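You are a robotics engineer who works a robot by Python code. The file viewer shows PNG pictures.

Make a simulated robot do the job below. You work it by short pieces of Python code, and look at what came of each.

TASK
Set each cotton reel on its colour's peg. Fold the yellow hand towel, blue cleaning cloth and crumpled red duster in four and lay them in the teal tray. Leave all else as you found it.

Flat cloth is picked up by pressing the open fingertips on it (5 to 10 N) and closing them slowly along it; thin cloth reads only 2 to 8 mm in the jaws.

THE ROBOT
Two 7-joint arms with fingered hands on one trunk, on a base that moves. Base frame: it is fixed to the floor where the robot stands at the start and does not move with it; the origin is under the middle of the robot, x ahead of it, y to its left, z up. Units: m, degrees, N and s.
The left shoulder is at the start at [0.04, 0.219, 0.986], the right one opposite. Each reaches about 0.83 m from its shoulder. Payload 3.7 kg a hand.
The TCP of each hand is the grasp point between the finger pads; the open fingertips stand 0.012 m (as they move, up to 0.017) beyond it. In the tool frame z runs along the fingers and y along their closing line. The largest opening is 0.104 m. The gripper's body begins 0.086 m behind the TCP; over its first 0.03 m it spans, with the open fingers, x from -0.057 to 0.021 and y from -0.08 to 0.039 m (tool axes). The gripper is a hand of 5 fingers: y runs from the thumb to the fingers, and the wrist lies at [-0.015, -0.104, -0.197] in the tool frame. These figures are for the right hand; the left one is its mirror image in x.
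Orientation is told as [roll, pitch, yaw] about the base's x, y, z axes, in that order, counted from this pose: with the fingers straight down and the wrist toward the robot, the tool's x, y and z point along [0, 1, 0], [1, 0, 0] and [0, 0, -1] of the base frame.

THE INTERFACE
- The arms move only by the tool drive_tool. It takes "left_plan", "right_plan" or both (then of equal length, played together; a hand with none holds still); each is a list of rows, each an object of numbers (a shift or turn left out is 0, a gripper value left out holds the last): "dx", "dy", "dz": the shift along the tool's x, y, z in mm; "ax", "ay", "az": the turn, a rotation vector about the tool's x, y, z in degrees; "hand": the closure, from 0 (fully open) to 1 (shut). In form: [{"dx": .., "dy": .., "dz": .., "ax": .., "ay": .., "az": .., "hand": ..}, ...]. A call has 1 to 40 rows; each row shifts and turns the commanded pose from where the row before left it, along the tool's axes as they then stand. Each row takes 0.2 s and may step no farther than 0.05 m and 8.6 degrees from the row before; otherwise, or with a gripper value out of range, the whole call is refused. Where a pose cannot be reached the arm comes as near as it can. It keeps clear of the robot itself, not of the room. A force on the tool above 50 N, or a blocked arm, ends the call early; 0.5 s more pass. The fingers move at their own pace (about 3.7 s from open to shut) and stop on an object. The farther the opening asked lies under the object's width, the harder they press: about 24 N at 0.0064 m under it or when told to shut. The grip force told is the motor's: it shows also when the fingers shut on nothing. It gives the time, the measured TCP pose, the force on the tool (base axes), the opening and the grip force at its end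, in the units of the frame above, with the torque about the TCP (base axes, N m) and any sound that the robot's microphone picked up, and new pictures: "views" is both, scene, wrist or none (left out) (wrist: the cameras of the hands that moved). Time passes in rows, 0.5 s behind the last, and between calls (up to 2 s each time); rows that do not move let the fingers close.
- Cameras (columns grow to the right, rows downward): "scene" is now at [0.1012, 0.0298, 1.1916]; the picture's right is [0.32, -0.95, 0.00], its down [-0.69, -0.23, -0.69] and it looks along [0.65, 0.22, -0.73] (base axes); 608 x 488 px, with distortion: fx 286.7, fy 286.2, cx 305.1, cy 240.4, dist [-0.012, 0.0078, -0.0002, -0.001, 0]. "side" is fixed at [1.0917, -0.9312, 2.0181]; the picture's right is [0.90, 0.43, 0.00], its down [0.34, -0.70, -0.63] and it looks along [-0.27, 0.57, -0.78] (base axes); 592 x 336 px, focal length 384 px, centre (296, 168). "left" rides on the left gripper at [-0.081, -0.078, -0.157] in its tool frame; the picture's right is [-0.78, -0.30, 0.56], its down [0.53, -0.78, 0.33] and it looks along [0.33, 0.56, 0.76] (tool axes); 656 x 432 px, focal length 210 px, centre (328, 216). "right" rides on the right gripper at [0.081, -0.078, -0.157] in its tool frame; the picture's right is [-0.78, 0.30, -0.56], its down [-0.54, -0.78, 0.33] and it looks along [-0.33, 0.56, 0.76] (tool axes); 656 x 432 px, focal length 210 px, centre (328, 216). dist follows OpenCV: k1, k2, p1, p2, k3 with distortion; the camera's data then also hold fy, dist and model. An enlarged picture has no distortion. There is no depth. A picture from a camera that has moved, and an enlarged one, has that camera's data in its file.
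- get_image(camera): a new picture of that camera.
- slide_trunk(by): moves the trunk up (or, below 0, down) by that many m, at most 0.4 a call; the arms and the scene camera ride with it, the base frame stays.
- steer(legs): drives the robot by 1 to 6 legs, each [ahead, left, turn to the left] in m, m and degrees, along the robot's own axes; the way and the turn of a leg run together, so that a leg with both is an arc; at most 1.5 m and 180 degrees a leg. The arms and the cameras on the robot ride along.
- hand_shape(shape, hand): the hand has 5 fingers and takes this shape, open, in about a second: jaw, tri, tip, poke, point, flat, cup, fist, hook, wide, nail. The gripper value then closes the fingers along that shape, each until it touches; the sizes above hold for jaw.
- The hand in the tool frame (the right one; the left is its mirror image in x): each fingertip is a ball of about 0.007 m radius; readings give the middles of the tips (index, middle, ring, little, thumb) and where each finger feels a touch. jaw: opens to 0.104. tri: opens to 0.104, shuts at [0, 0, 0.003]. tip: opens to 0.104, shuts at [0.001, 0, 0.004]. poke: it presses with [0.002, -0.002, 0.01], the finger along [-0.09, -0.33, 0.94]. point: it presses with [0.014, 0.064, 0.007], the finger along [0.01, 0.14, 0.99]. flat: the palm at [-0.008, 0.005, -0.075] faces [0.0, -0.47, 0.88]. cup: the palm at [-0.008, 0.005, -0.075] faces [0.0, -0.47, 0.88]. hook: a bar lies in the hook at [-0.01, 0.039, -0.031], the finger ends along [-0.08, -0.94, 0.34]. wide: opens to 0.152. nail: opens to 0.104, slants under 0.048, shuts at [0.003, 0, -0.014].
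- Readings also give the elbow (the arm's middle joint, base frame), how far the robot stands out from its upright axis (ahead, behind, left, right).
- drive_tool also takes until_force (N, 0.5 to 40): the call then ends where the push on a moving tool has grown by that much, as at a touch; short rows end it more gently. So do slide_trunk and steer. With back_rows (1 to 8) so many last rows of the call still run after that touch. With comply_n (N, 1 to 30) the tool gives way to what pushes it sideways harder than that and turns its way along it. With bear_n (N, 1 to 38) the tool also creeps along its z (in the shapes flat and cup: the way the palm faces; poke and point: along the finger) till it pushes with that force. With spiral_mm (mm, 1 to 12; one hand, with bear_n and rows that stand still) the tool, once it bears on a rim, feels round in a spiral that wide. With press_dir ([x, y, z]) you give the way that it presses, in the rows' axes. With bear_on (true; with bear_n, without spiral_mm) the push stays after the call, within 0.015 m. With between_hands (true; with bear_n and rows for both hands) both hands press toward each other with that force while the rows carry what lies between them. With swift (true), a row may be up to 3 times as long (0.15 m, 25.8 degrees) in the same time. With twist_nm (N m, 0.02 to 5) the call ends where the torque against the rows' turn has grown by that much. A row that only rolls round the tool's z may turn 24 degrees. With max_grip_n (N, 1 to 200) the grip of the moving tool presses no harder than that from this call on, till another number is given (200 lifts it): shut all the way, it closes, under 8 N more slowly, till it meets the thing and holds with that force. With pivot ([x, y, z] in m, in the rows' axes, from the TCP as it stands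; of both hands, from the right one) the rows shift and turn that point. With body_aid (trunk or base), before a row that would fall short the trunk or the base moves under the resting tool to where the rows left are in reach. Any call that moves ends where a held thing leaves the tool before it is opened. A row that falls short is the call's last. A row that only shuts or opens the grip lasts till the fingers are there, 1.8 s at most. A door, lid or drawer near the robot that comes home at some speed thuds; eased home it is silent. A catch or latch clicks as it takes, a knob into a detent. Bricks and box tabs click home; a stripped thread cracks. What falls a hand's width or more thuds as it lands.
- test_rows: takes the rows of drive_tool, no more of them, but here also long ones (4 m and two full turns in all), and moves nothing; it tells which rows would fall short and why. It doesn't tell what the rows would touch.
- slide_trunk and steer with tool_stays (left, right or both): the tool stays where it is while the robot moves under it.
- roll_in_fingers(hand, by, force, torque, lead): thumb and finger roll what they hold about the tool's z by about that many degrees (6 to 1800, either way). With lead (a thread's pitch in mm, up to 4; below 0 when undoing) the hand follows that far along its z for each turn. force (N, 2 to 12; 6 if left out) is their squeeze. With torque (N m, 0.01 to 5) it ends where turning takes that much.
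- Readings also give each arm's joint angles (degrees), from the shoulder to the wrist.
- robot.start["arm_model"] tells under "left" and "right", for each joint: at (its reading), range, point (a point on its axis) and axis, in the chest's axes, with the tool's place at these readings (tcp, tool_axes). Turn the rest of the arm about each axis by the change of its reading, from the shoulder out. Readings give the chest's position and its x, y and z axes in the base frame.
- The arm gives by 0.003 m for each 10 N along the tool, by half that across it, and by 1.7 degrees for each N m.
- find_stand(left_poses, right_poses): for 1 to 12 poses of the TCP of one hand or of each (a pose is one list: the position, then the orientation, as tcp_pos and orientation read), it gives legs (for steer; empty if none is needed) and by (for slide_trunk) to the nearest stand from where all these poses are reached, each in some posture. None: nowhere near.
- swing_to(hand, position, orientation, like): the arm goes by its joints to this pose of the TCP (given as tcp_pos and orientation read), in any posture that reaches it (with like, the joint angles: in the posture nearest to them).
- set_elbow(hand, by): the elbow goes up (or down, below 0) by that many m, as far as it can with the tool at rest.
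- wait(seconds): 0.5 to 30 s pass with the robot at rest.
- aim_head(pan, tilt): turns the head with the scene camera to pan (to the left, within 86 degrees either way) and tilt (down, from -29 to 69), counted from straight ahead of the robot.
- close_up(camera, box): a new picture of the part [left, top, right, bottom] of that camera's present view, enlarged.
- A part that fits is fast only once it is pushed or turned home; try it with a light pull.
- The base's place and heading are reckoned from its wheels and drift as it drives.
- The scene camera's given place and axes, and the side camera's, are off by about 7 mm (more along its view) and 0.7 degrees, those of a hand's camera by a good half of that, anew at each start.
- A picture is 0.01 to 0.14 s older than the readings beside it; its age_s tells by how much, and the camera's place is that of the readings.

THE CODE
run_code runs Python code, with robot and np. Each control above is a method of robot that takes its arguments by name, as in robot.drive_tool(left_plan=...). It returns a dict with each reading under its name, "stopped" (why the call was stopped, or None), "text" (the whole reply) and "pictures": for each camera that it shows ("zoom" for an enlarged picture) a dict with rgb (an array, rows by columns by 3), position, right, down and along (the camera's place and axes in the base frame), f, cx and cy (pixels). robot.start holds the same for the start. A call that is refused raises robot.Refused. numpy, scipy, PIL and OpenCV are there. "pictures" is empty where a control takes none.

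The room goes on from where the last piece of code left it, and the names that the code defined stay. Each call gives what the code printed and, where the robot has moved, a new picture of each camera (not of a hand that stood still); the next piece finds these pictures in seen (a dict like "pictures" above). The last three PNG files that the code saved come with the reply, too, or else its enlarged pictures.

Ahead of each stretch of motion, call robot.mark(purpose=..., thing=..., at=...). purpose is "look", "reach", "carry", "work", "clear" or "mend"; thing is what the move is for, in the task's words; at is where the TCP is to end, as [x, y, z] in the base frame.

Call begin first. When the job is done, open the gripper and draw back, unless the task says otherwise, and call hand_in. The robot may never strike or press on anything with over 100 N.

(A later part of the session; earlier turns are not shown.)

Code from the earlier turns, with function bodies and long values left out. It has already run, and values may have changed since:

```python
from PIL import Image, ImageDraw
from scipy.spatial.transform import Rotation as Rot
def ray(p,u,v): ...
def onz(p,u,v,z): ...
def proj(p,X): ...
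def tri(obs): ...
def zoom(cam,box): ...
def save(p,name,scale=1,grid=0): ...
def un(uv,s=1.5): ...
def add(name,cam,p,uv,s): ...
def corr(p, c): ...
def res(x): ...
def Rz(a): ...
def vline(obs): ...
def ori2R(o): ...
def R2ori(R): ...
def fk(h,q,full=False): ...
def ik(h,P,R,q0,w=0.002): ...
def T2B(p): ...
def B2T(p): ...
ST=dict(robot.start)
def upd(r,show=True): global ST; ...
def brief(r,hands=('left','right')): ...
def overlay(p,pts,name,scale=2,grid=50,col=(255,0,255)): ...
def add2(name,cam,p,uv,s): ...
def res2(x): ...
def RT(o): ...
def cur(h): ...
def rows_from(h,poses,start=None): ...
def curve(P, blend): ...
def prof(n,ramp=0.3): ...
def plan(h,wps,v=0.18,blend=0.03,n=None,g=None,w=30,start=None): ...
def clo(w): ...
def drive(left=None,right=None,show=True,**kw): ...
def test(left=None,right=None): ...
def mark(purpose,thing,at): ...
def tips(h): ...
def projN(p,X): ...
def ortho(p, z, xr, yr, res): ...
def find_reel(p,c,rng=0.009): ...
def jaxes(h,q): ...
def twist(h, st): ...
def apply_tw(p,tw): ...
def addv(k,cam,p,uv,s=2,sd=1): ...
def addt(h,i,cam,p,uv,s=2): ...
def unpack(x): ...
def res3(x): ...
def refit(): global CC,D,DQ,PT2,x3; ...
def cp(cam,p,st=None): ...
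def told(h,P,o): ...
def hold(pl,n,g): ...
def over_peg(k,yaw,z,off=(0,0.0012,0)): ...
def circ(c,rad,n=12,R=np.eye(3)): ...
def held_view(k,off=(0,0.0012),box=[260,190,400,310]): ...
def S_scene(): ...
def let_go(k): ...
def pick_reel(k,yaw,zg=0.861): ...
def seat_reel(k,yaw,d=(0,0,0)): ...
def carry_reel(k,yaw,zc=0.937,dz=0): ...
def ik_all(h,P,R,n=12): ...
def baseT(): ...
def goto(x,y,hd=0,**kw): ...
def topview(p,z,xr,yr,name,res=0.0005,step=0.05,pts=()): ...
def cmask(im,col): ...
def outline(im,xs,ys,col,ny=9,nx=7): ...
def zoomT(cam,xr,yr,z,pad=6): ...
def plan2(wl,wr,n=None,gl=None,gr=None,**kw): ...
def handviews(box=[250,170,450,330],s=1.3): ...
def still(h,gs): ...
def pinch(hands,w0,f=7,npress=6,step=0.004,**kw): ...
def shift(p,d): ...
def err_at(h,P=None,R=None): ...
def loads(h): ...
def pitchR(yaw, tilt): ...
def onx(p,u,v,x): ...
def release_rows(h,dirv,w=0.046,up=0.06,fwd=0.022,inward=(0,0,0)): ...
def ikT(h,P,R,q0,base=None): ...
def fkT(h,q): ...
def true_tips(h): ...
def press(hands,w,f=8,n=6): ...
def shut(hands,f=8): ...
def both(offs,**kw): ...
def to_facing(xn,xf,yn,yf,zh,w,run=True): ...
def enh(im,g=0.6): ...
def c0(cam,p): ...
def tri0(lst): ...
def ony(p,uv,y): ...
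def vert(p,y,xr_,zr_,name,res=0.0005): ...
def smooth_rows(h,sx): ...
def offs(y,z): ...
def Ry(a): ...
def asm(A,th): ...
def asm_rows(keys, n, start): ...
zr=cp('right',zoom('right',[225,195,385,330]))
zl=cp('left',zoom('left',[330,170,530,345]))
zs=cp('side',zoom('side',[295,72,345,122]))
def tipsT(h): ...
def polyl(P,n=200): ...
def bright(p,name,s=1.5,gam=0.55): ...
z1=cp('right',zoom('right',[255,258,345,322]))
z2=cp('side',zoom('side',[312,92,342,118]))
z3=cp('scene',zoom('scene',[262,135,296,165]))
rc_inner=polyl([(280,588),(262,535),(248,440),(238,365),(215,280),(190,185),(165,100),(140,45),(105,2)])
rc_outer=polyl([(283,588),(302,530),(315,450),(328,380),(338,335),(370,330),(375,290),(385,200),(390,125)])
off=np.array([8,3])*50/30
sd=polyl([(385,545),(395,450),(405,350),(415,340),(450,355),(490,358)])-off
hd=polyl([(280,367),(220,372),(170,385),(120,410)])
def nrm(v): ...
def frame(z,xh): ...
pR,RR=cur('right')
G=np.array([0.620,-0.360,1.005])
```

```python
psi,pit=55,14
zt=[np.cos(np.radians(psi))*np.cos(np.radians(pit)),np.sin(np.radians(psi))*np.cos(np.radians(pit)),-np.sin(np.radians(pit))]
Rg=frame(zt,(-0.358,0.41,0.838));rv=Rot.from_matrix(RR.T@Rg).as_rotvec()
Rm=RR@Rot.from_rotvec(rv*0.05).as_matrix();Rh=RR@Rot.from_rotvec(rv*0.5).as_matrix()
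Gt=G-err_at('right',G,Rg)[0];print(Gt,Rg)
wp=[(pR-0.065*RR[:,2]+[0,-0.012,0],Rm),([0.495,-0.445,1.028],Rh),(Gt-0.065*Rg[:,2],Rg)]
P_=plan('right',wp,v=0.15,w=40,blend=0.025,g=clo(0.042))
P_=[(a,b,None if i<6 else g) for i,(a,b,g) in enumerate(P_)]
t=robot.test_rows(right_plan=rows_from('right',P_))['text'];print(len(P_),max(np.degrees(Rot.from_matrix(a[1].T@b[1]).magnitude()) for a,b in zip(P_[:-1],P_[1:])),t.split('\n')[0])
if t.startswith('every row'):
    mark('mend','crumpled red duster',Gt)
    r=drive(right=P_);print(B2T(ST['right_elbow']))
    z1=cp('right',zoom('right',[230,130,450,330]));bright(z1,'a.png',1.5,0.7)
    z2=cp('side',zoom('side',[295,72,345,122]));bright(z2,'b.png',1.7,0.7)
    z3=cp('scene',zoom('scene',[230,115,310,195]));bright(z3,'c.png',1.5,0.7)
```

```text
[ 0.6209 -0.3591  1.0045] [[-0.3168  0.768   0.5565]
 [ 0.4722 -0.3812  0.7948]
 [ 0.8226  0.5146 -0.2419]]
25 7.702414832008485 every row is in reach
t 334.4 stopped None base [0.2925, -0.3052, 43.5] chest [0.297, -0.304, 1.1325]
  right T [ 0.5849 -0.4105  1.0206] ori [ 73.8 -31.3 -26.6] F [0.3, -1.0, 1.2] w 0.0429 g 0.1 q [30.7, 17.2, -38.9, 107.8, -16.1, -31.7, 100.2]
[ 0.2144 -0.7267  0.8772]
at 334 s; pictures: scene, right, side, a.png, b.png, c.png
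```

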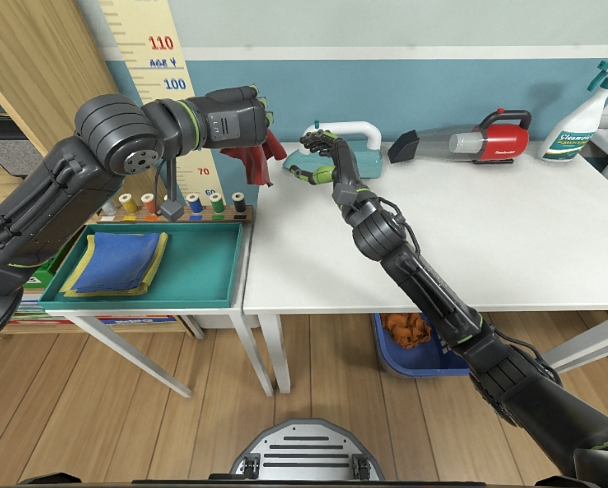

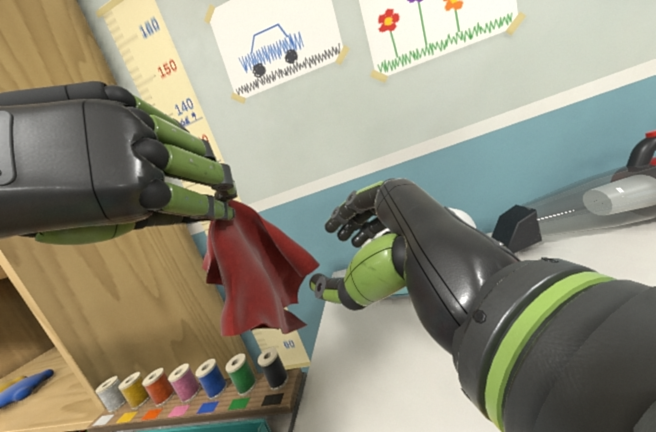

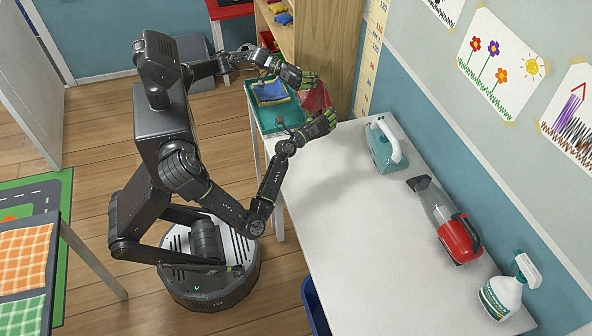

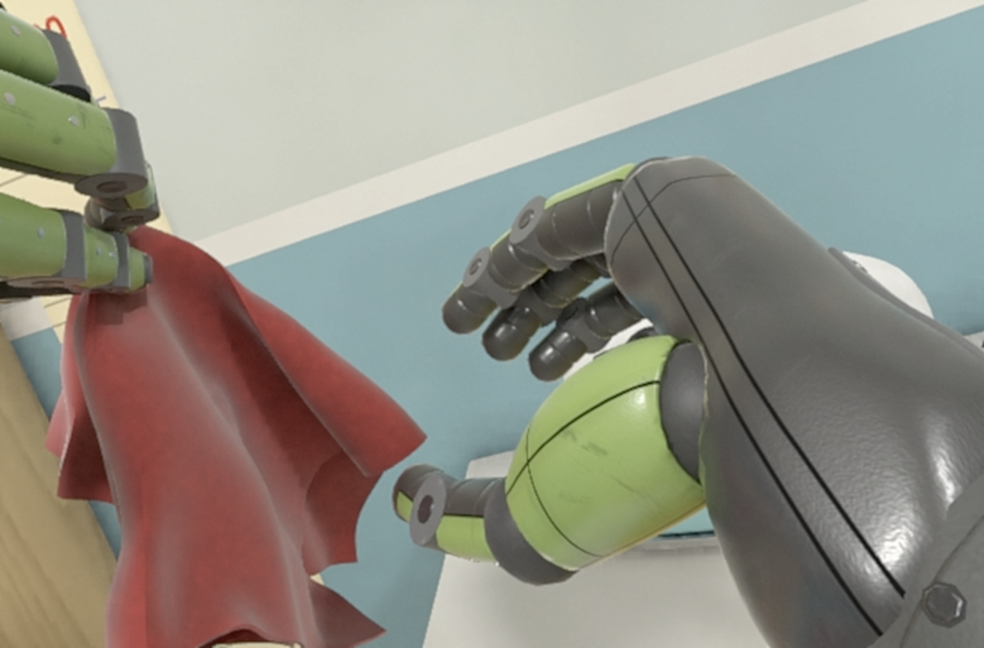

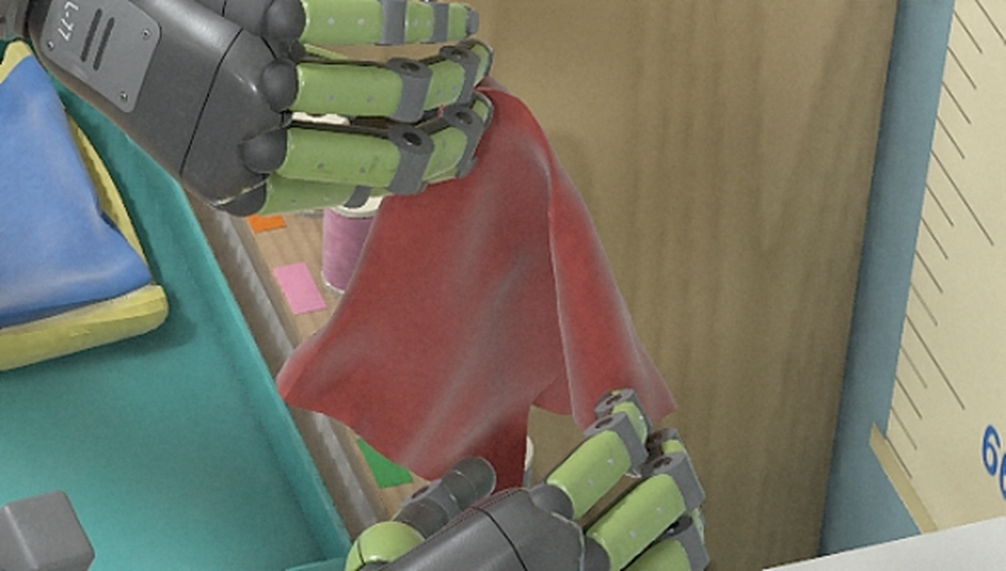

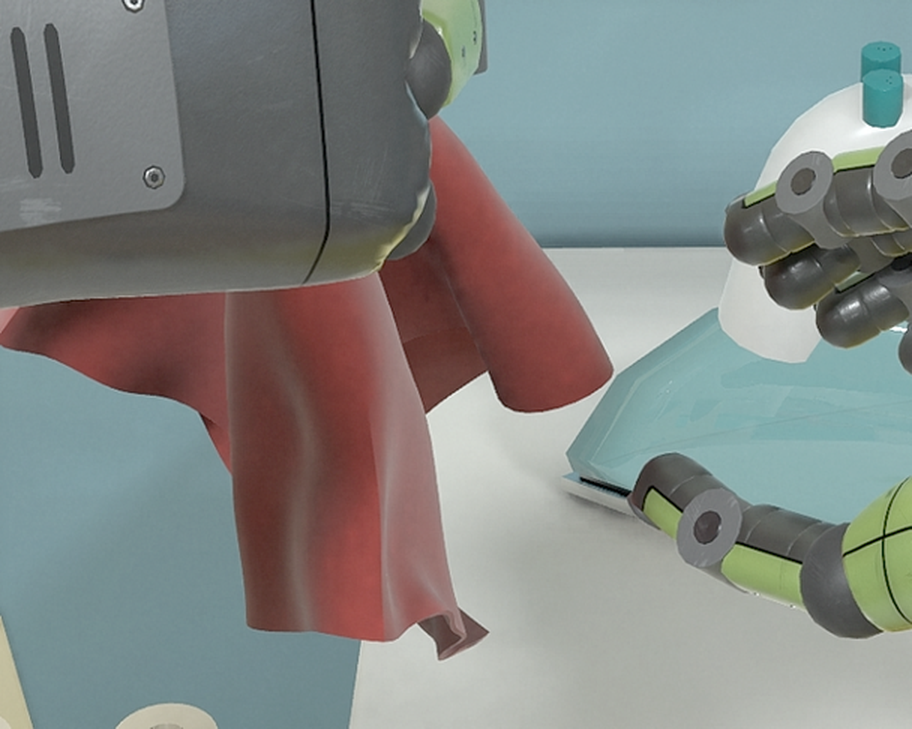

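```python
z4=cp('right',zoom('right',[262,245,332,338]));bright(z4,'a.png',1.6,0.6)
z5=cp('left',zoom('left',[330,170,540,345]));bright(z5,'b.png',1.5,0.6)
print(z4['rgb'].shape)
```

```text
(432, 656, 3)
at 334 s; pictures: a.png, b.png
```

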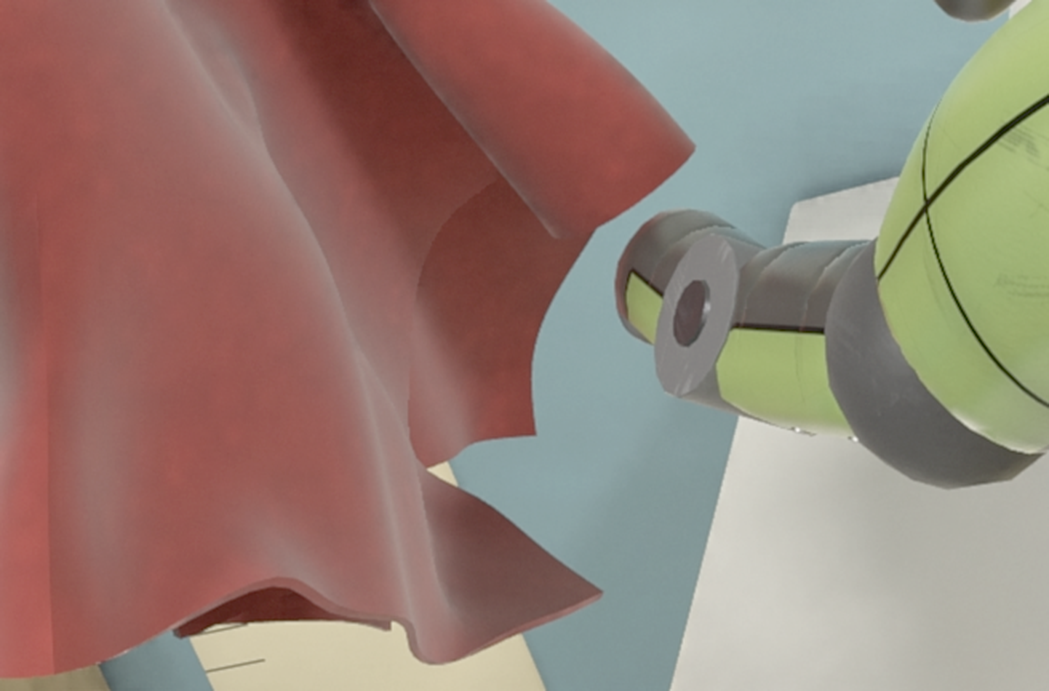

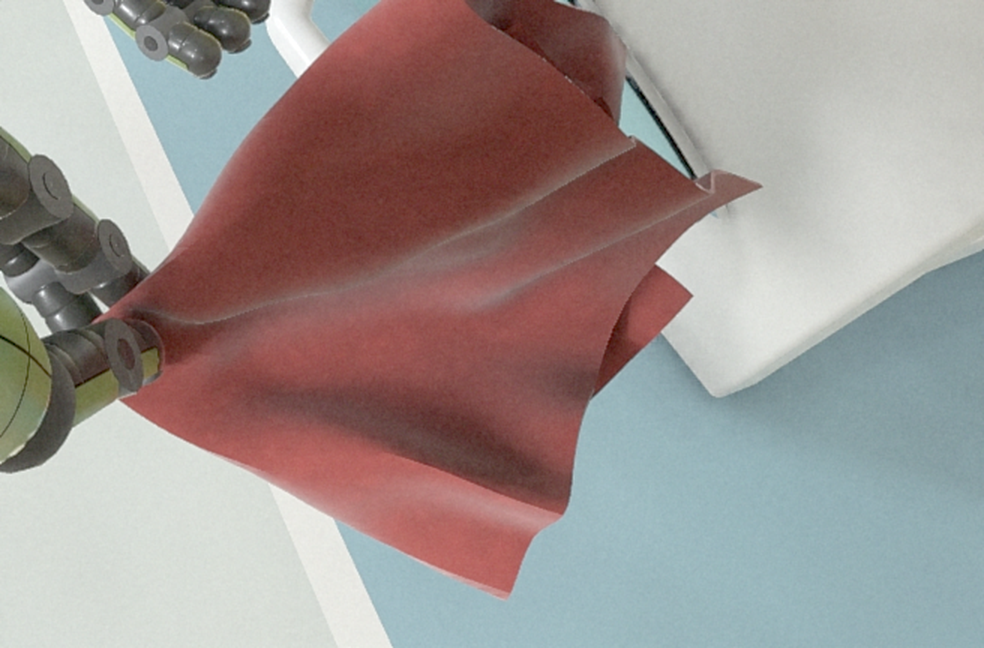

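```python
def match(picA,ptsA,sA,picB,curveB,sB):
    out=[]
    for uv in ptsA:
        best=min((tri([(picA,*un(uv,sA)),(picB,*un(w_,sB))]) for w_ in curveB),key=lambda a:a[1][0]);out.append(B2T(best[0]));print(uv,np.round(out[-1],4),round(best[1][0],4))
    return out
Xo,e=tri([(z4,*un((602,594),1.6)),(zr,*un((203,324),1.5)),(z3,*un((489,633),1.5))]);print('outer corner',B2T(Xo),e)
Xi,e=tri([(z4,*un((536,435),1.6)),(zr,*un((258,278),1.5))]);print('inner corner',B2T(Xi),e)
Xt,e=tri([(z4,*un((694,148),1.6)),(zs,*un((672,409),1.7))]);print('tip',B2T(Xt),e)
print('outer valley (z4 vs head)')
hv=polyl([(470,328),(440,329),(420,334),(403,342)])
match(z4,[(498,181),(470,198),(445,222),(428,255),(418,295)],1.6,z3,hv,1.5)
print('outer (z4 vs side)')
sd=polyl([(522,513),(525,460),(528,420),(533,403),(555,411),(572,416)])-[8,3]
match(z4,[(445,222),(428,255),(418,295),(412,340),(409,400),(413,445),(430,473),(500,515)],1.6,z2,sd,1.7)
print('tube (z4 vs head)')
ht=polyl([(488,375),(497,398),(510,409),(530,412),(560,406),(590,393),(612,374)])
match(z4,[(555,237),(575,236),(600,225),(630,206),(660,184),(680,165)],1.6,z3,ht,1.5)
print('inner (z4 vs old right)')
ri=polyl([(368,580),(358,540),(350,470),(338,400),(322,350),(300,315),(285,300),(258,278)])
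_=match(z4,[(595,232),(570,265),(548,305),(535,345),(531,390),(536,435)],1.6,zr,ri,1.5)
```

```text
outer corner [ 0.5996 -0.3491  0.9354] [0.0010834864960198906, 0.0022673711037619303, 0.002001135543243442]
inner corner [ 0.6571 -0.3155  0.9311] [0.0007793322118217096, 0.0007793322118218062]
tip [ 0.6443 -0.3726  0.9867] [0.0016813109379378544, 0.0016813109379379837]
outer valley (z4 vs head)
(498, 181) [ 0.6401 -0.3388  0.9906] 0.0
(470, 198) [ 0.638  -0.3337  0.9898] 0.0
(445, 222) [ 0.6312 -0.3328  0.9914] 0.0021
(428, 255) [ 0.6259 -0.3325  0.9917] 0.0049
(418, 295) [ 0.6219 -0.3322  0.9905] 0.0082
outer (z4 vs side)
(445, 222) [ 0.5917 -0.3591  1.0025] 0.0056
(428, 255) [ 0.594  -0.3533  0.9972] 0.0058
(418, 295) [ 0.5969 -0.347   0.9905] 0.0054
(412, 340) [ 0.6002 -0.3401  0.9825] 0.0044
(409, 400) [ 0.6047 -0.331   0.9715] 0.0028
(413, 445) [ 0.6081 -0.3246  0.9629] 0.001
(430, 473) [ 0.6076 -0.325   0.9583] 0.0
(500, 515) [ 0.6016 -0.3375  0.9523] 0.0
tube (z4 vs head)
(555, 237) [ 0.6187 -0.3558  0.9875] 0.0
(575, 236) [ 0.6058 -0.3655  0.9927] 0.0
(600, 225) [ 0.6067 -0.3696  0.993 ] 0.0
(630, 206) [ 0.6082 -0.3746  0.9941] 0.0
(660, 184) [ 0.6112 -0.3792  0.995 ] 0.0
(680, 165) [ 0.6145 -0.382   0.9957] 0.0
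inner (z4 vs old right)
(595, 232) [ 0.6431 -0.351   0.9754] 0.0
(570, 265) [ 0.6432 -0.344   0.9704] 0.0
(548, 305) [ 0.7141 -0.2988  0.9281] 0.0
(535, 345) [ 0.6831 -0.3091  0.9356] 0.0
(531, 390) [ 0.6095 -0.3465  0.9675] 0.0
(536, 435) [ 0.5887 -0.3564  0.9723] 0.0
at 334 s; pictures: none, as the robot has not moved
```

```python
ro=polyl([(203,324),(245,307),(290,290),(320,293),(350,320),(390,350),(450,362),(510,365),(560,315),(600,305)])
E=match(z4,[(560,614),(520,632),(470,652),(435,662),(414,650),(400,625),(330,605),(280,578),(200,618)],1.6,zr,ro,1.5)
X,e=tri([(z4,*un((435,662),1.6)),(z3,*un((440,659),1.5))]);print(B2T(X),e)
he=polyl([(489,633),(470,618),(457,607)])
match(z4,[(570,570),(530,538),(500,515)],1.6,z3,he,1.5)
```

```text
(560, 614) [ 0.5943 -0.345   0.9387] 0.0
(520, 632) [ 0.5855 -0.3433  0.9437] 0.0
(470, 652) [ 0.5757 -0.3412  0.9496] 0.0
(435, 662) [ 0.5684 -0.3408  0.9549] 0.0
(414, 650) [ 0.5638 -0.3421  0.9608] 0.0
(400, 625) [ 0.5574 -0.3466  0.9696] 0.0
(330, 605) [ 0.5431 -0.3503  0.9846] 0.0001
(280, 578) [ 0.5392 -0.3489  0.9919] 0.0001
(200, 618) [ 0.5283 -0.347   0.9966] 0.0001
[ 0.5625 -0.3449  0.9586] [0.0007100600056873759, 0.0007100600056874406]
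(570, 570) [ 0.6039 -0.3437  0.9388] 0.0
(530, 538) [ 0.5915 -0.3459  0.9518] 0.0022
(500, 515) [ 0.582  -0.3479  0.9612] 0.0036
at 334 s; pictures: none, as the robot has not moved
```

```python
pL,RL=cur('left');pR,RR=cur('right')
DD=np.array([-0.02,-0.12,0.22])
A0=np.array([0.600,-0.348,0.935]);en=nrm((-0.83,0.18,0.52));ee=nrm((0.22,0.65,0.73))
G=A0+DD+0.017*en+0.012*ee
Rg=frame((0.66,0.64,0.39),en);print(Rg,G)
Gt=G-err_at('right',G,Rg)[0]
wl=[(pL+[-0.004,-0.01,0.12],RL),(pL+DD,RL)]
rv=Rot.from_matrix(RR.T@Rg).as_rotvec();print(np.degrees(np.linalg.norm(rv)))
wr=[(pR+[-0.035,-0.085,0.04],RR@Rot.from_rotvec(rv*0.5).as_matrix()),(Gt-0.06*Rg[:,2],Rg)]
L,R_=plan2(wl,wr,gr=clo(0.030),v=0.12,w=30,blend=0.05)
t=robot.test_rows(left_plan=rows_from('left',L),right_plan=rows_from('right',R_))['text'];print(len(L),[l for l in t.split('\n') if 'fingertips' not in l])
for h,X in (('left',L),('right',R_+[(Gt,Rg,0)])):
    q=np.array(ST[h+'_joint angles'],float)
    for i,(P_,Q_,_) in enumerate(X):
        q,e,m_,el=ikT(h,P_,Q_,q)
        if i%5==0 or i==len(X)-1: print('  ',h,np.round(P_,3),np.round(q),round(m_),np.round(el,3),'wr',np.round(P_+Q_@[0,-0.104,-0.197],3))
```

```text
[[-0.6997  0.2714  0.6609]
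 [ 0.338  -0.6892  0.6409]
 [ 0.6294  0.6718  0.3905]] [ 0.5685 -0.4571  1.1726]
41.1375931326249
15 ['every row is in reach']
   left [ 0.57  -0.332  1.104] [ 64.  44. -48. 119.  48. -51. -46.] 25 [0.268 0.002 1.042] wr [ 0.383 -0.228  1.166]
   left [ 0.566 -0.342  1.196] [ 88.  44. -59. 114.  59. -53. -41.] 30 [0.286 0.002 1.133] wr [ 0.379 -0.238  1.258]
   left [ 0.555 -0.413  1.284] [105.  31. -64. 104.  63. -60. -35.] 40 [ 0.317 -0.06   1.214] wr [ 0.368 -0.309  1.346]
   left [ 0.55  -0.451  1.319] [111.  24. -65.  97.  64. -62. -33.] 47 [ 0.323 -0.097  1.247] wr [ 0.363 -0.347  1.38 ]
   right [ 0.584 -0.414  1.022] [ 28.  15. -36. 108. -14. -30.  95.] 36 [ 0.207 -0.715  0.867] wr [ 0.394 -0.53   1.012]
   right [ 0.561 -0.467  1.049] [ 16.  10. -23. 113. -20. -15.  91.] 31 [ 0.151 -0.694  0.836] wr [ 0.371 -0.567  0.99 ]
   right [ 0.538 -0.495  1.115] [ 12.  -3. -13. 113.   4.   3.  57.] 20 [ 0.131 -0.624  0.827] wr [ 0.365 -0.565  0.992]
   right [ 0.569 -0.456  1.173] [ 38.  16. -43. 103.  90.  40. -13.] 39 [ 0.247 -0.719  0.897] wr [ 0.411 -0.511  1.027]
at 334 s; pictures: scene, side
```

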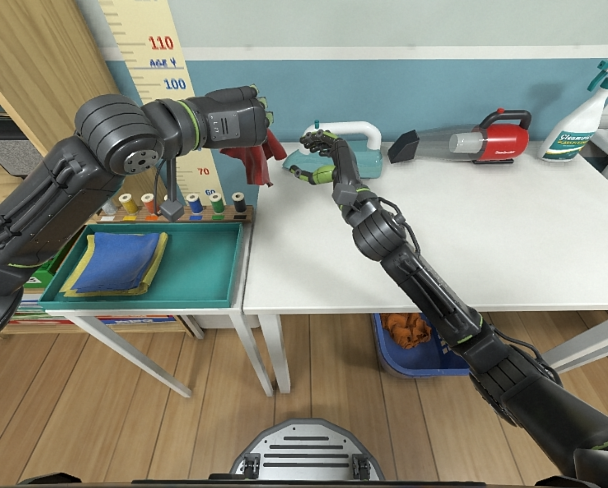

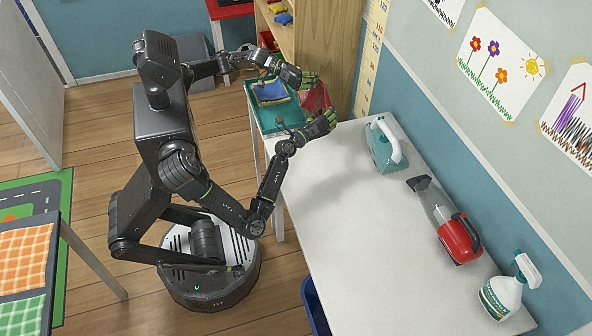

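```python
nf=nrm((0.22,-0.76,0.61))
def zdir(psi,pit): return [np.cos(np.radians(psi))*np.cos(np.radians(pit)),np.sin(np.radians(psi))*np.cos(np.radians(pit)),np.sin(np.radians(pit))]
for psi,pit,xh in ((50,5,(-0.5,0.35,0.8)),(45,0,(-0.55,0.35,0.75)),(42,8,(-0.5,0.3,0.8)),(55,0,(-0.7,0.3,0.62))):
    Rg=frame(zdir(psi,pit),xh);print(psi,pit,'off normal',round(np.degrees(np.arccos(Rg[:,1]@nf))),'near edge in tool',np.round(Rg.T@en,2),'end edge',np.round(Rg.T@ee,2))
    rv=Rot.from_matrix(RR.T@Rg).as_rotvec()
    wr=[(pR+[-0.035,-0.085,0.04],RR@Rot.from_rotvec(rv*0.5).as_matrix()),(G-0.06*Rg[:,2],Rg),(G,Rg)]
    q=np.array(ST['right_joint angles'],float)
    X=plan('right',wr,n=20)
    for i,(P_,Q_,_) in enumerate(X):
        q,e,m_,el=ikT('right',P_,Q_,q)
        if i%6==0 or i==len(X)-1: print('  ',np.round(P_,3),np.round(q),round(m_),np.round(el,3))
```

```text
50 5 off normal 24 near edge in tool [ 0.9  -0.27 -0.35] end edge [0.68 0.21 0.7 ]
   [ 0.584 -0.413  1.022] [ 28.  15. -36. 108. -14. -31.  95.] 36 [ 0.208 -0.716  0.868]
   [ 0.558 -0.475  1.052] [ 19.  17. -24. 117.  -7. -24.  87.] 27 [ 0.165 -0.731  0.85 ]
   [ 0.535 -0.501  1.139] [ 22.  16. -20. 125.  -8. -28.  89.] 19 [ 0.179 -0.726  0.855]
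   [ 0.566 -0.46   1.172] [ 32.  11. -27. 116. -20. -30. 100.] 28 [ 0.229 -0.699  0.878]
   [ 0.568 -0.457  1.173] [ 33.  11. -27. 116. -21. -30. 100.] 28 [ 0.231 -0.698  0.879]
45 0 off normal 22 near edge in tool [ 0.86 -0.21 -0.46] end edge [0.75 0.24 0.61]
   [ 0.584 -0.413  1.022] [ 29.  15. -36. 108. -14. -31.  95.] 36 [ 0.208 -0.716  0.868]
   [ 0.558 -0.476  1.052] [ 20.  18. -25. 118. -10. -28.  87.] 26 [ 0.168 -0.733  0.852]
   [ 0.533 -0.498  1.142] [ 25.  18. -23. 127. -13. -36.  90.] 17 [ 0.19  -0.734  0.863]
   [ 0.566 -0.46   1.173] [ 36.  14. -31. 119. -23. -39.  98.] 25 [ 0.241 -0.711  0.89 ]
   [ 0.568 -0.457  1.173] [ 36.  14. -31. 118. -23. -39.  99.] 26 [ 0.243 -0.71   0.891]
42 8 off normal 17 near edge in tool [ 0.87 -0.24 -0.42] end edge [0.72 0.08 0.69]
   [ 0.584 -0.413  1.022] [ 28.  15. -36. 108. -14. -31.  95.] 36 [ 0.208 -0.716  0.868]
   [ 0.558 -0.476  1.052] [ 18.  15. -25. 117. -15. -26.  92.] 27 [ 0.16  -0.717  0.844]
   [ 0.531 -0.496  1.139] [ 20.  11. -24. 126. -29. -33. 103.] 18 [ 0.172 -0.699  0.846]
   [ 0.566 -0.459  1.172] [ 32.   8. -31. 117. -40. -38. 114.] 27 [ 0.228 -0.681  0.874]
   [ 0.568 -0.457  1.173] [ 33.   8. -32. 116. -40. -38. 114.] 28 [ 0.23  -0.68   0.875]
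55 0 off normal 30 near edge in tool [ 0.94 -0.1  -0.33] end edge [0.61 0.44 0.66]
   [ 0.584 -0.413  1.022] [ 29.  15. -36. 108. -13. -31.  94.] 36 [ 0.208 -0.717  0.868]
   [ 0.558 -0.477  1.052] [ 21.  20. -25. 116.  -1. -21.  81.] 28 [ 0.17  -0.748  0.858]
   [ 0.538 -0.503  1.143] [ 26.  23. -20. 121.  10. -20.  72.] 23 [ 0.191 -0.765  0.876]
   [ 0.567 -0.46   1.173] [ 35.  18. -26. 113.   0. -19.  78.] 31 [ 0.236 -0.733  0.893]
   [ 0.568 -0.457  1.173] [ 36.  17. -26. 113.  -1. -19.  79.] 31 [ 0.238 -0.732  0.894]
at 334 s; pictures: none, as the robot has not moved
```

```python
Rg=frame(zdir(48,5),(-0.57,0.33,0.75));print(np.degrees(np.arccos(Rg[:,1]@nf)),Rg.T@en,Rg.T@ee)
Gt=G-err_at('right',G,Rg)[0]
rv=Rot.from_matrix(RR.T@Rg).as_rotvec()
wr=[(pR+[-0.03,-0.085,0.05],RR@Rot.from_rotvec(rv*0.5).as_matrix()),(Gt-0.055*Rg[:,2]+[0,0,-0.008],Rg)]
L,R_=plan2(wl,wr,gr=clo(0.030),v=0.12,w=30,blend=0.05)
t=robot.test_rows(left_plan=rows_from('left',L),right_plan=rows_from('right',R_))['text'];print(len(L),[l for l in t.split('\n') if 'fingertips' not in l])
print(np.round([b[0]-(a[0]-pL+A0) for a,b in zip(L,R_)],3))
if t.startswith('every row'):
    mark('mend','crumpled red duster',Gt)
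    r=drive(L,R_)
    z1=cp('right',zoom('right',[230,170,410,320]));bright(z1,'a.png',1.5,0.7)
    z2=zoomT('side',(0.50,0.66),(-0.54,-0.40),1.18,pad=12);bright(z2,'b.png',1.7,0.7)
    z3=cp('scene',zoom('scene',[280,30,400,130]));bright(z3,'c.png',1.5,0.7)
```

```text
21.56023949459449 [ 0.9038 -0.2038 -0.3763] [0.6869 0.2278 0.6902]
15 ['every row is in reach']
[[-0.016 -0.065  0.082]
 [-0.018 -0.07   0.075]
 [-0.02  -0.078  0.065]
 [-0.024 -0.089  0.052]
 [-0.028 -0.1    0.037]
 [-0.032 -0.108  0.023]
 [-0.035 -0.11   0.013]
 [-0.038 -0.107  0.006]
 [-0.04  -0.097  0.004]
 [-0.042 -0.083  0.004]
 [-0.044 -0.067  0.004]
 [-0.045 -0.052  0.005]
 [-0.046 -0.041  0.005]
 [-0.047 -0.033  0.005]
 [-0.047 -0.029  0.005]]
t 338.5 stopped None base [0.2925, -0.3052, 43.5] chest [0.2977, -0.3051, 1.132]
  left T [ 0.5496 -0.4535  1.3186] ori [ 71.9   0.2 -90.1] F [-0.8, 0.7, 0.1] w 0.0 g 24.4 q [97.8, 14.6, -46.0, 96.3, 53.6, -75.7, -42.6]
  right T [ 0.5341 -0.4976  1.1599] ori [ 96.1 -39.7 -45.9] F [0.3, -1.3, 1.2] w 0.0307 g 0.1 q [26.6, 19.5, -25.3, 124.6, -23.1, -30.3, 104.2]
at 339 s; pictures: scene, right, left, side, a.png, b.png, c.png
```

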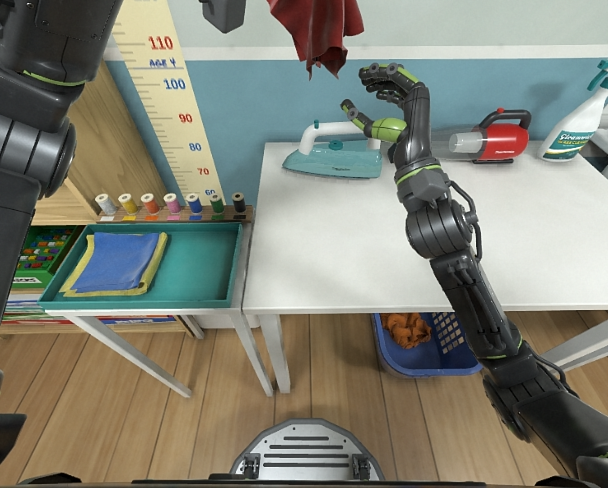

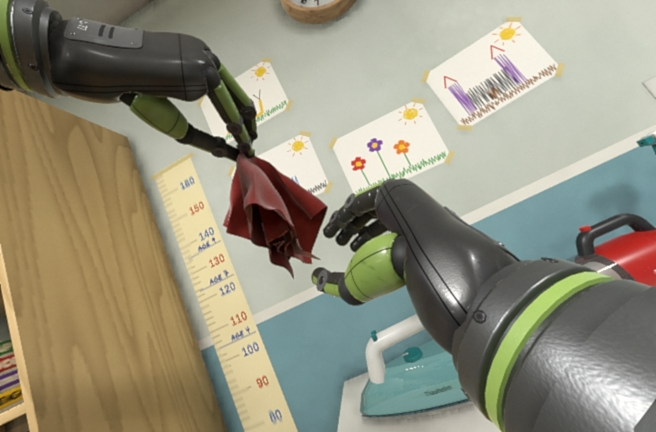

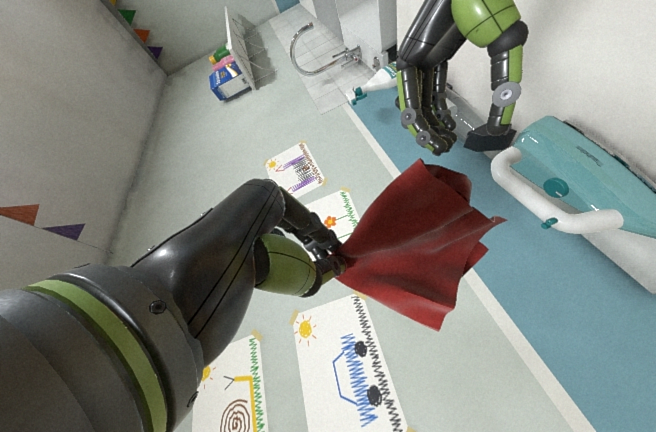

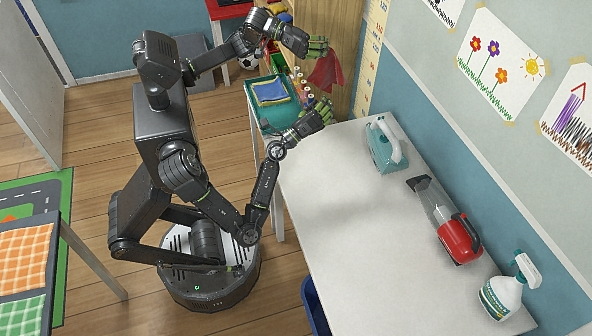

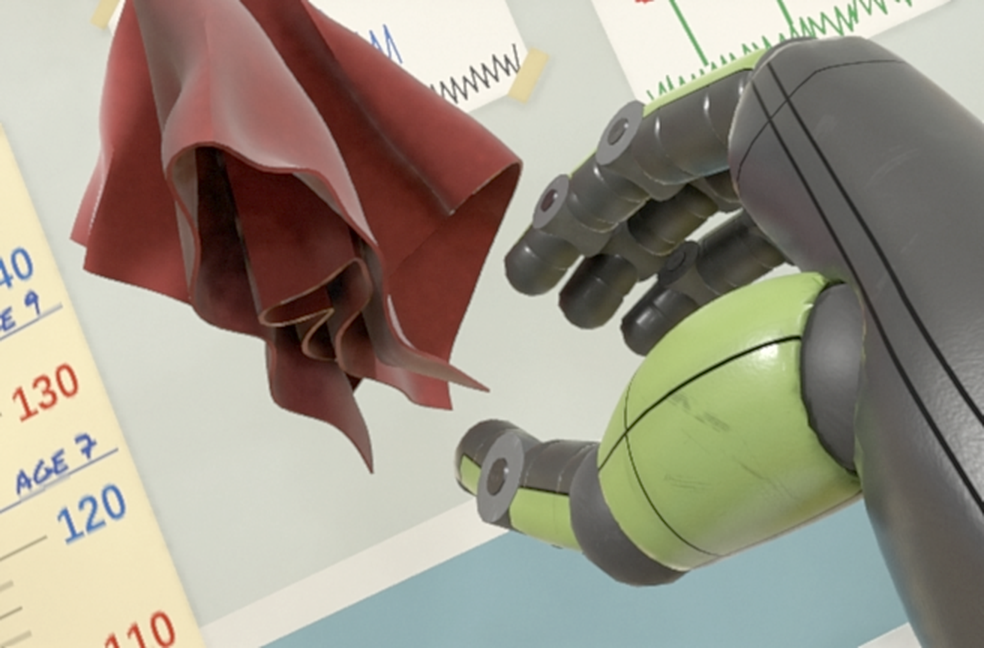

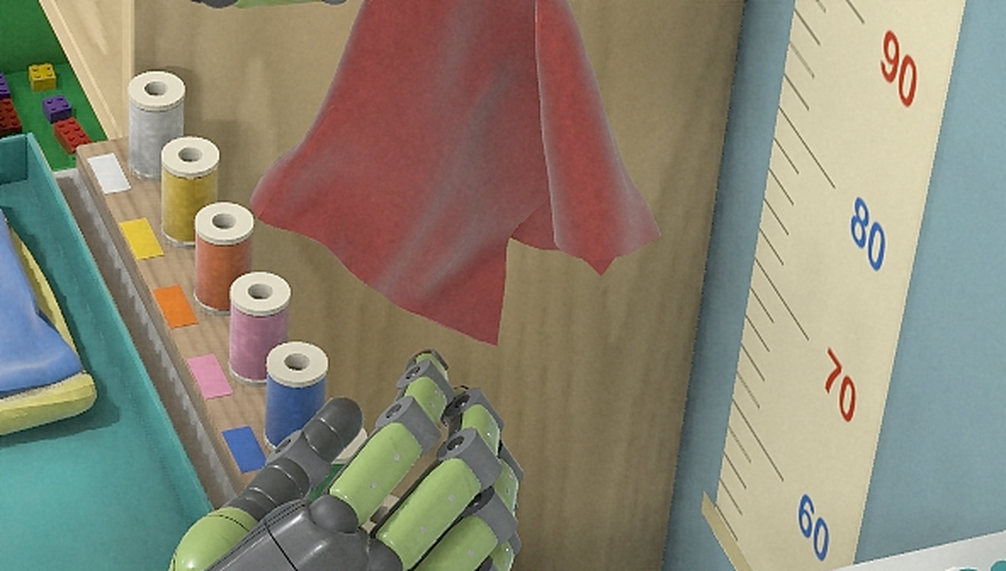

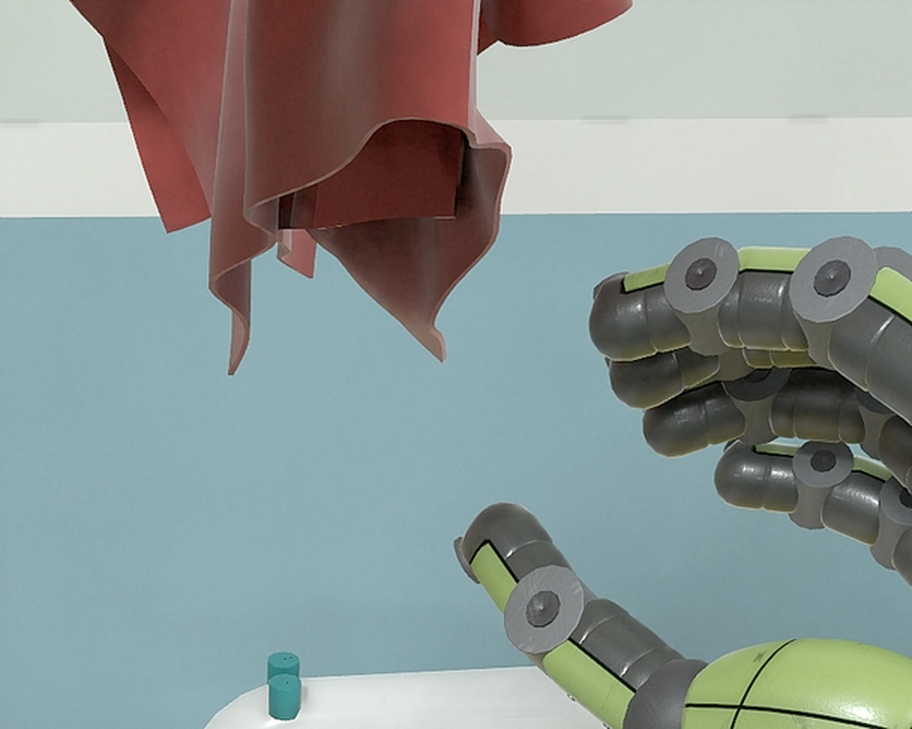

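```python
oA=[(z1,*un((489,390),1.5)),(z2,*un((497,345),1.7)),(z3,*un((444,361),1.5))]
for k in ((0,1),(0,2),(1,2),(0,1,2)):
    X,e=tri([oA[i] for i in k]);print(k,np.round(B2T(X),4),np.round(e,4))
print('expected',A0+DD)
tp=tipsT('right');print(np.round(tp,4))
for nm,pic,s in (('right',z1,1.5),('side',z2,1.7),('head',z3,1.5)):
    print(nm,[np.round((proj(pic,T2B(tp[i]))+.5)*s) for i in (0,1,4)])
for a,b in (((372,472),(232,374)),((452,409),(312,277))):
    X,e=tri([(z1,*un(a,1.5)),(z3,*un(b,1.5))]);print('other corner',np.round(B2T(X),4),e)
X,e=tri([(z1,*un((378,355),1.5)),(z3,*un((434,325),1.5))]);print('near edge bend',np.round(B2T(X),4),e)
X,e=tri([(z1,*un((361,257),1.5)),(z3,*un((456,217),1.5))]);print('inner pleat',np.round(B2T(X),4),e)
```

```text
(0, 1) [ 0.578  -0.4729  1.1565] [0.0007 0.0007]
(0, 2) [ 0.5777 -0.4723  1.1569] [0.0001 0.0001]
(1, 2) [ 0.5785 -0.4727  1.156 ] [0.0006 0.0006]
(0, 1, 2) [ 0.5782 -0.4726  1.1564] [0.0006 0.0009 0.0003]
expected [ 0.58  -0.468  1.155]
[[ 0.5449 -0.5055  1.1786]
 [ 0.5528 -0.5111  1.1659]
 [ 0.56   -0.5212  1.1532]
 [ 0.5595 -0.5373  1.1423]
 [ 0.5227 -0.4829  1.1455]]
right [array([540., 262.]), array([590., 299.]), array([495., 451.])]
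side [array([444., 371.]), array([469., 406.]), array([355., 417.])]
head [array([638., 309.]), array([651., 363.]), array([512., 535.])]
other corner [ 0.588  -0.4277  1.1506] [0.00033793892233288734, 0.00033793892233281334]
other corner [ 0.625  -0.4457  1.1565] [4.605299734594245e-05, 4.605299734561177e-05]
near edge bend [ 0.5374 -0.4644  1.1771] [0.0019290140396436748, 0.0019290140396438493]
inner pleat [ 0.5368 -0.4686  1.1976] [0.0007394668273101923, 0.0007394668273102896]
at 339 s; pictures: none, as the robot has not moved
```

```python
A=np.array([0.578,-0.4725,1.1565])
G=A+0.018*en+0.014*ee-0.003*Rg[:,1]
Gt=G-err_at('right',G,Rg)[0]
P_=plan('right',[(Gt,Rg)],v=0.07,g=clo(0.024))
r=drive(right=P_)
z1=cp('right',zoom('right',[260,200,400,320]));bright(z1,'a.png',1.5,0.7)
z2=zoomT('side',(0.53,0.63),(-0.51,-0.43),1.18,pad=6);bright(z2,'b.png',1.7,0.7)
z3=cp('scene',zoom('scene',[290,35,370,105]));bright(z3,'c.png',1.5,0.7)
```

```text
t 340.6 stopped None base [0.2925, -0.3052, 43.5] chest [0.2977, -0.3048, 1.132]
  right T [ 0.5651 -0.4573  1.1753] ori [ 97.  -40.4 -46.4] F [0.4, -1.3, 1.1] w 0.0241 g 0.0 q [32.8, 11.5, -28.1, 116.2, -25.9, -29.4, 102.1]
at 341 s; pictures: scene, right, side, a.png, b.png, c.png
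```

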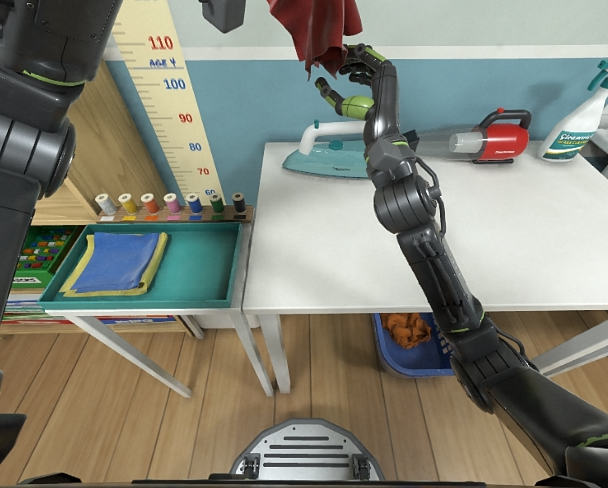

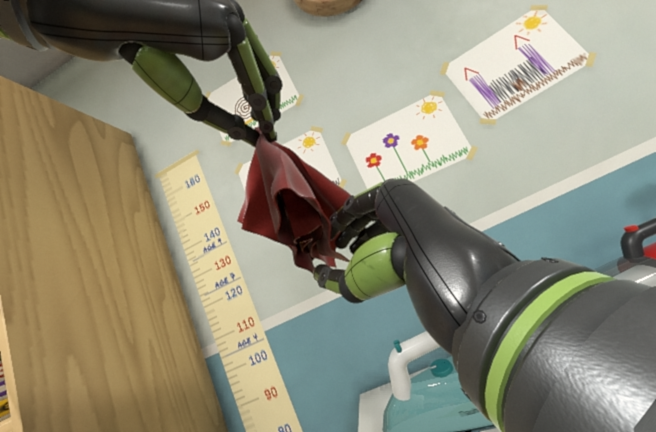

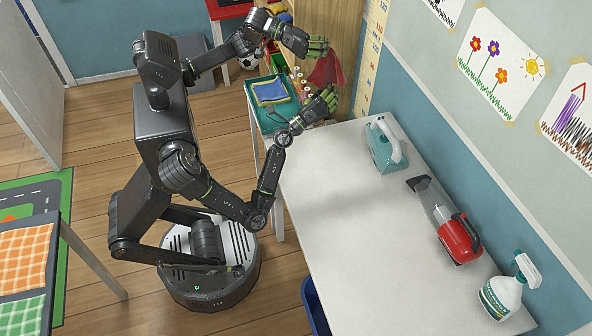

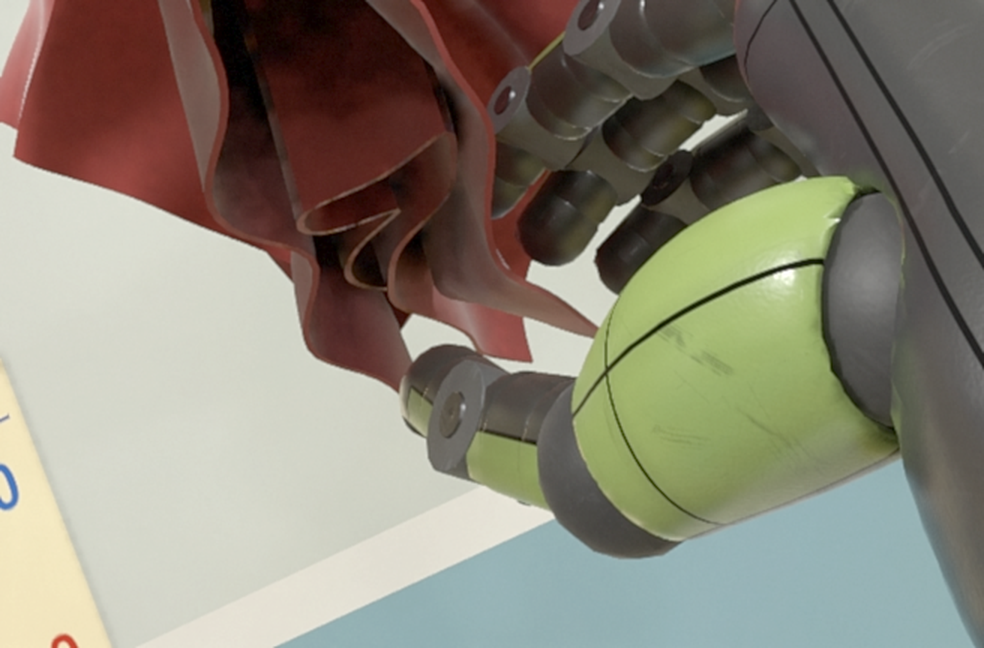

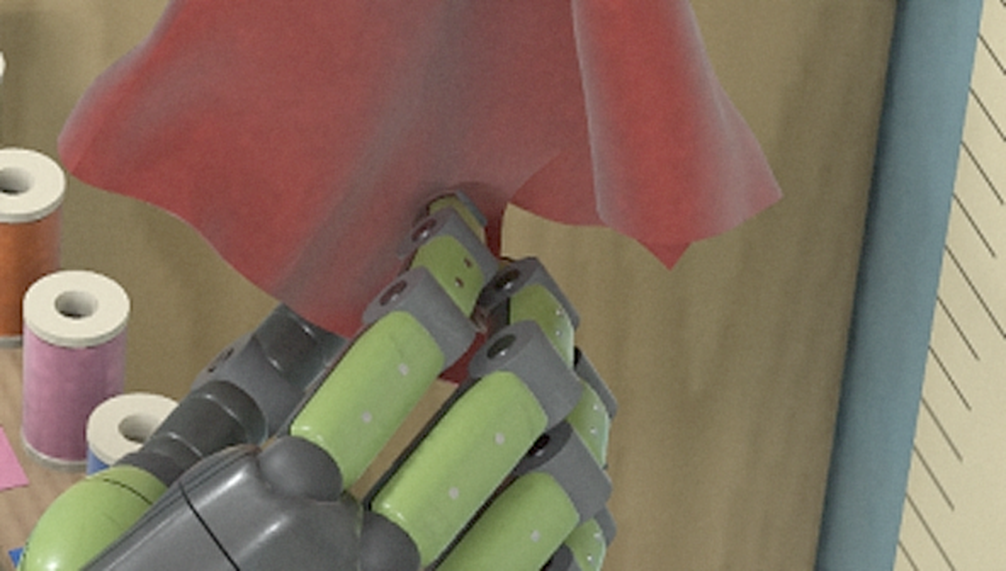

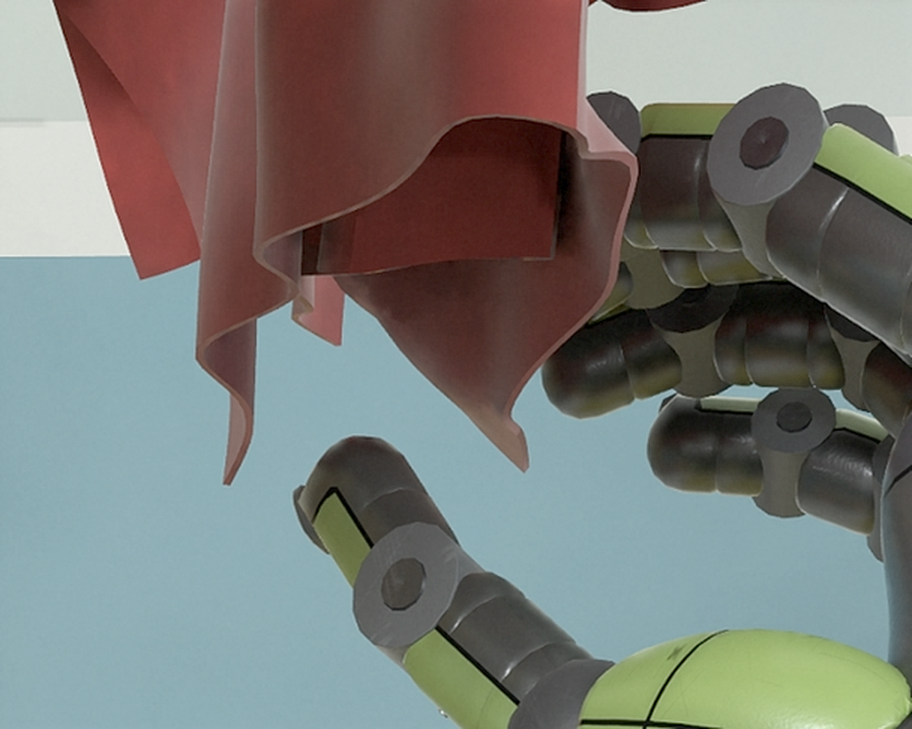

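```python
r=drive(right=still('right',[1.0]*2));loads('right')
z1=cp('right',zoom('right',[260,200,400,320]));bright(z1,'a.png',1.5,0.7)
z2=zoomT('side',(0.53,0.63),(-0.51,-0.43),1.18,pad=6);bright(z2,'b.png',1.7,0.7)
z3=cp('scene',zoom('scene',[290,35,370,105]));bright(z3,'c.png',1.5,0.7)
```

```text
t 343.4 stopped None base [0.2925, -0.3052, 43.5] chest [0.2976, -0.3048, 1.132]
  right T [ 0.565  -0.4578  1.1752] ori [ 97.  -40.3 -46.4] F [0.2, -1.1, 1.3] w 0.0 g 23.2 q [32.8, 11.5, -28.1, 116.2, -25.9, -29.4, 102.1]
right F(T) [-0.5893 -1.1628  1.15  ] F now [-0.6099 -0.937   1.3   ] M tool [ 0.2017 -0.0892  0.0545] tips [[0.0075, 0.0023, 0.0037], [-0.0072, 0.0028, 0.0049], [-0.0283, 0.0002, 0.0006], [-0.0427, 0.0022, -0.012], [-0.0014, -0.0042, 0.0036]]
at 344 s; pictures: scene, right, side, a.png, b.png, c.png
```

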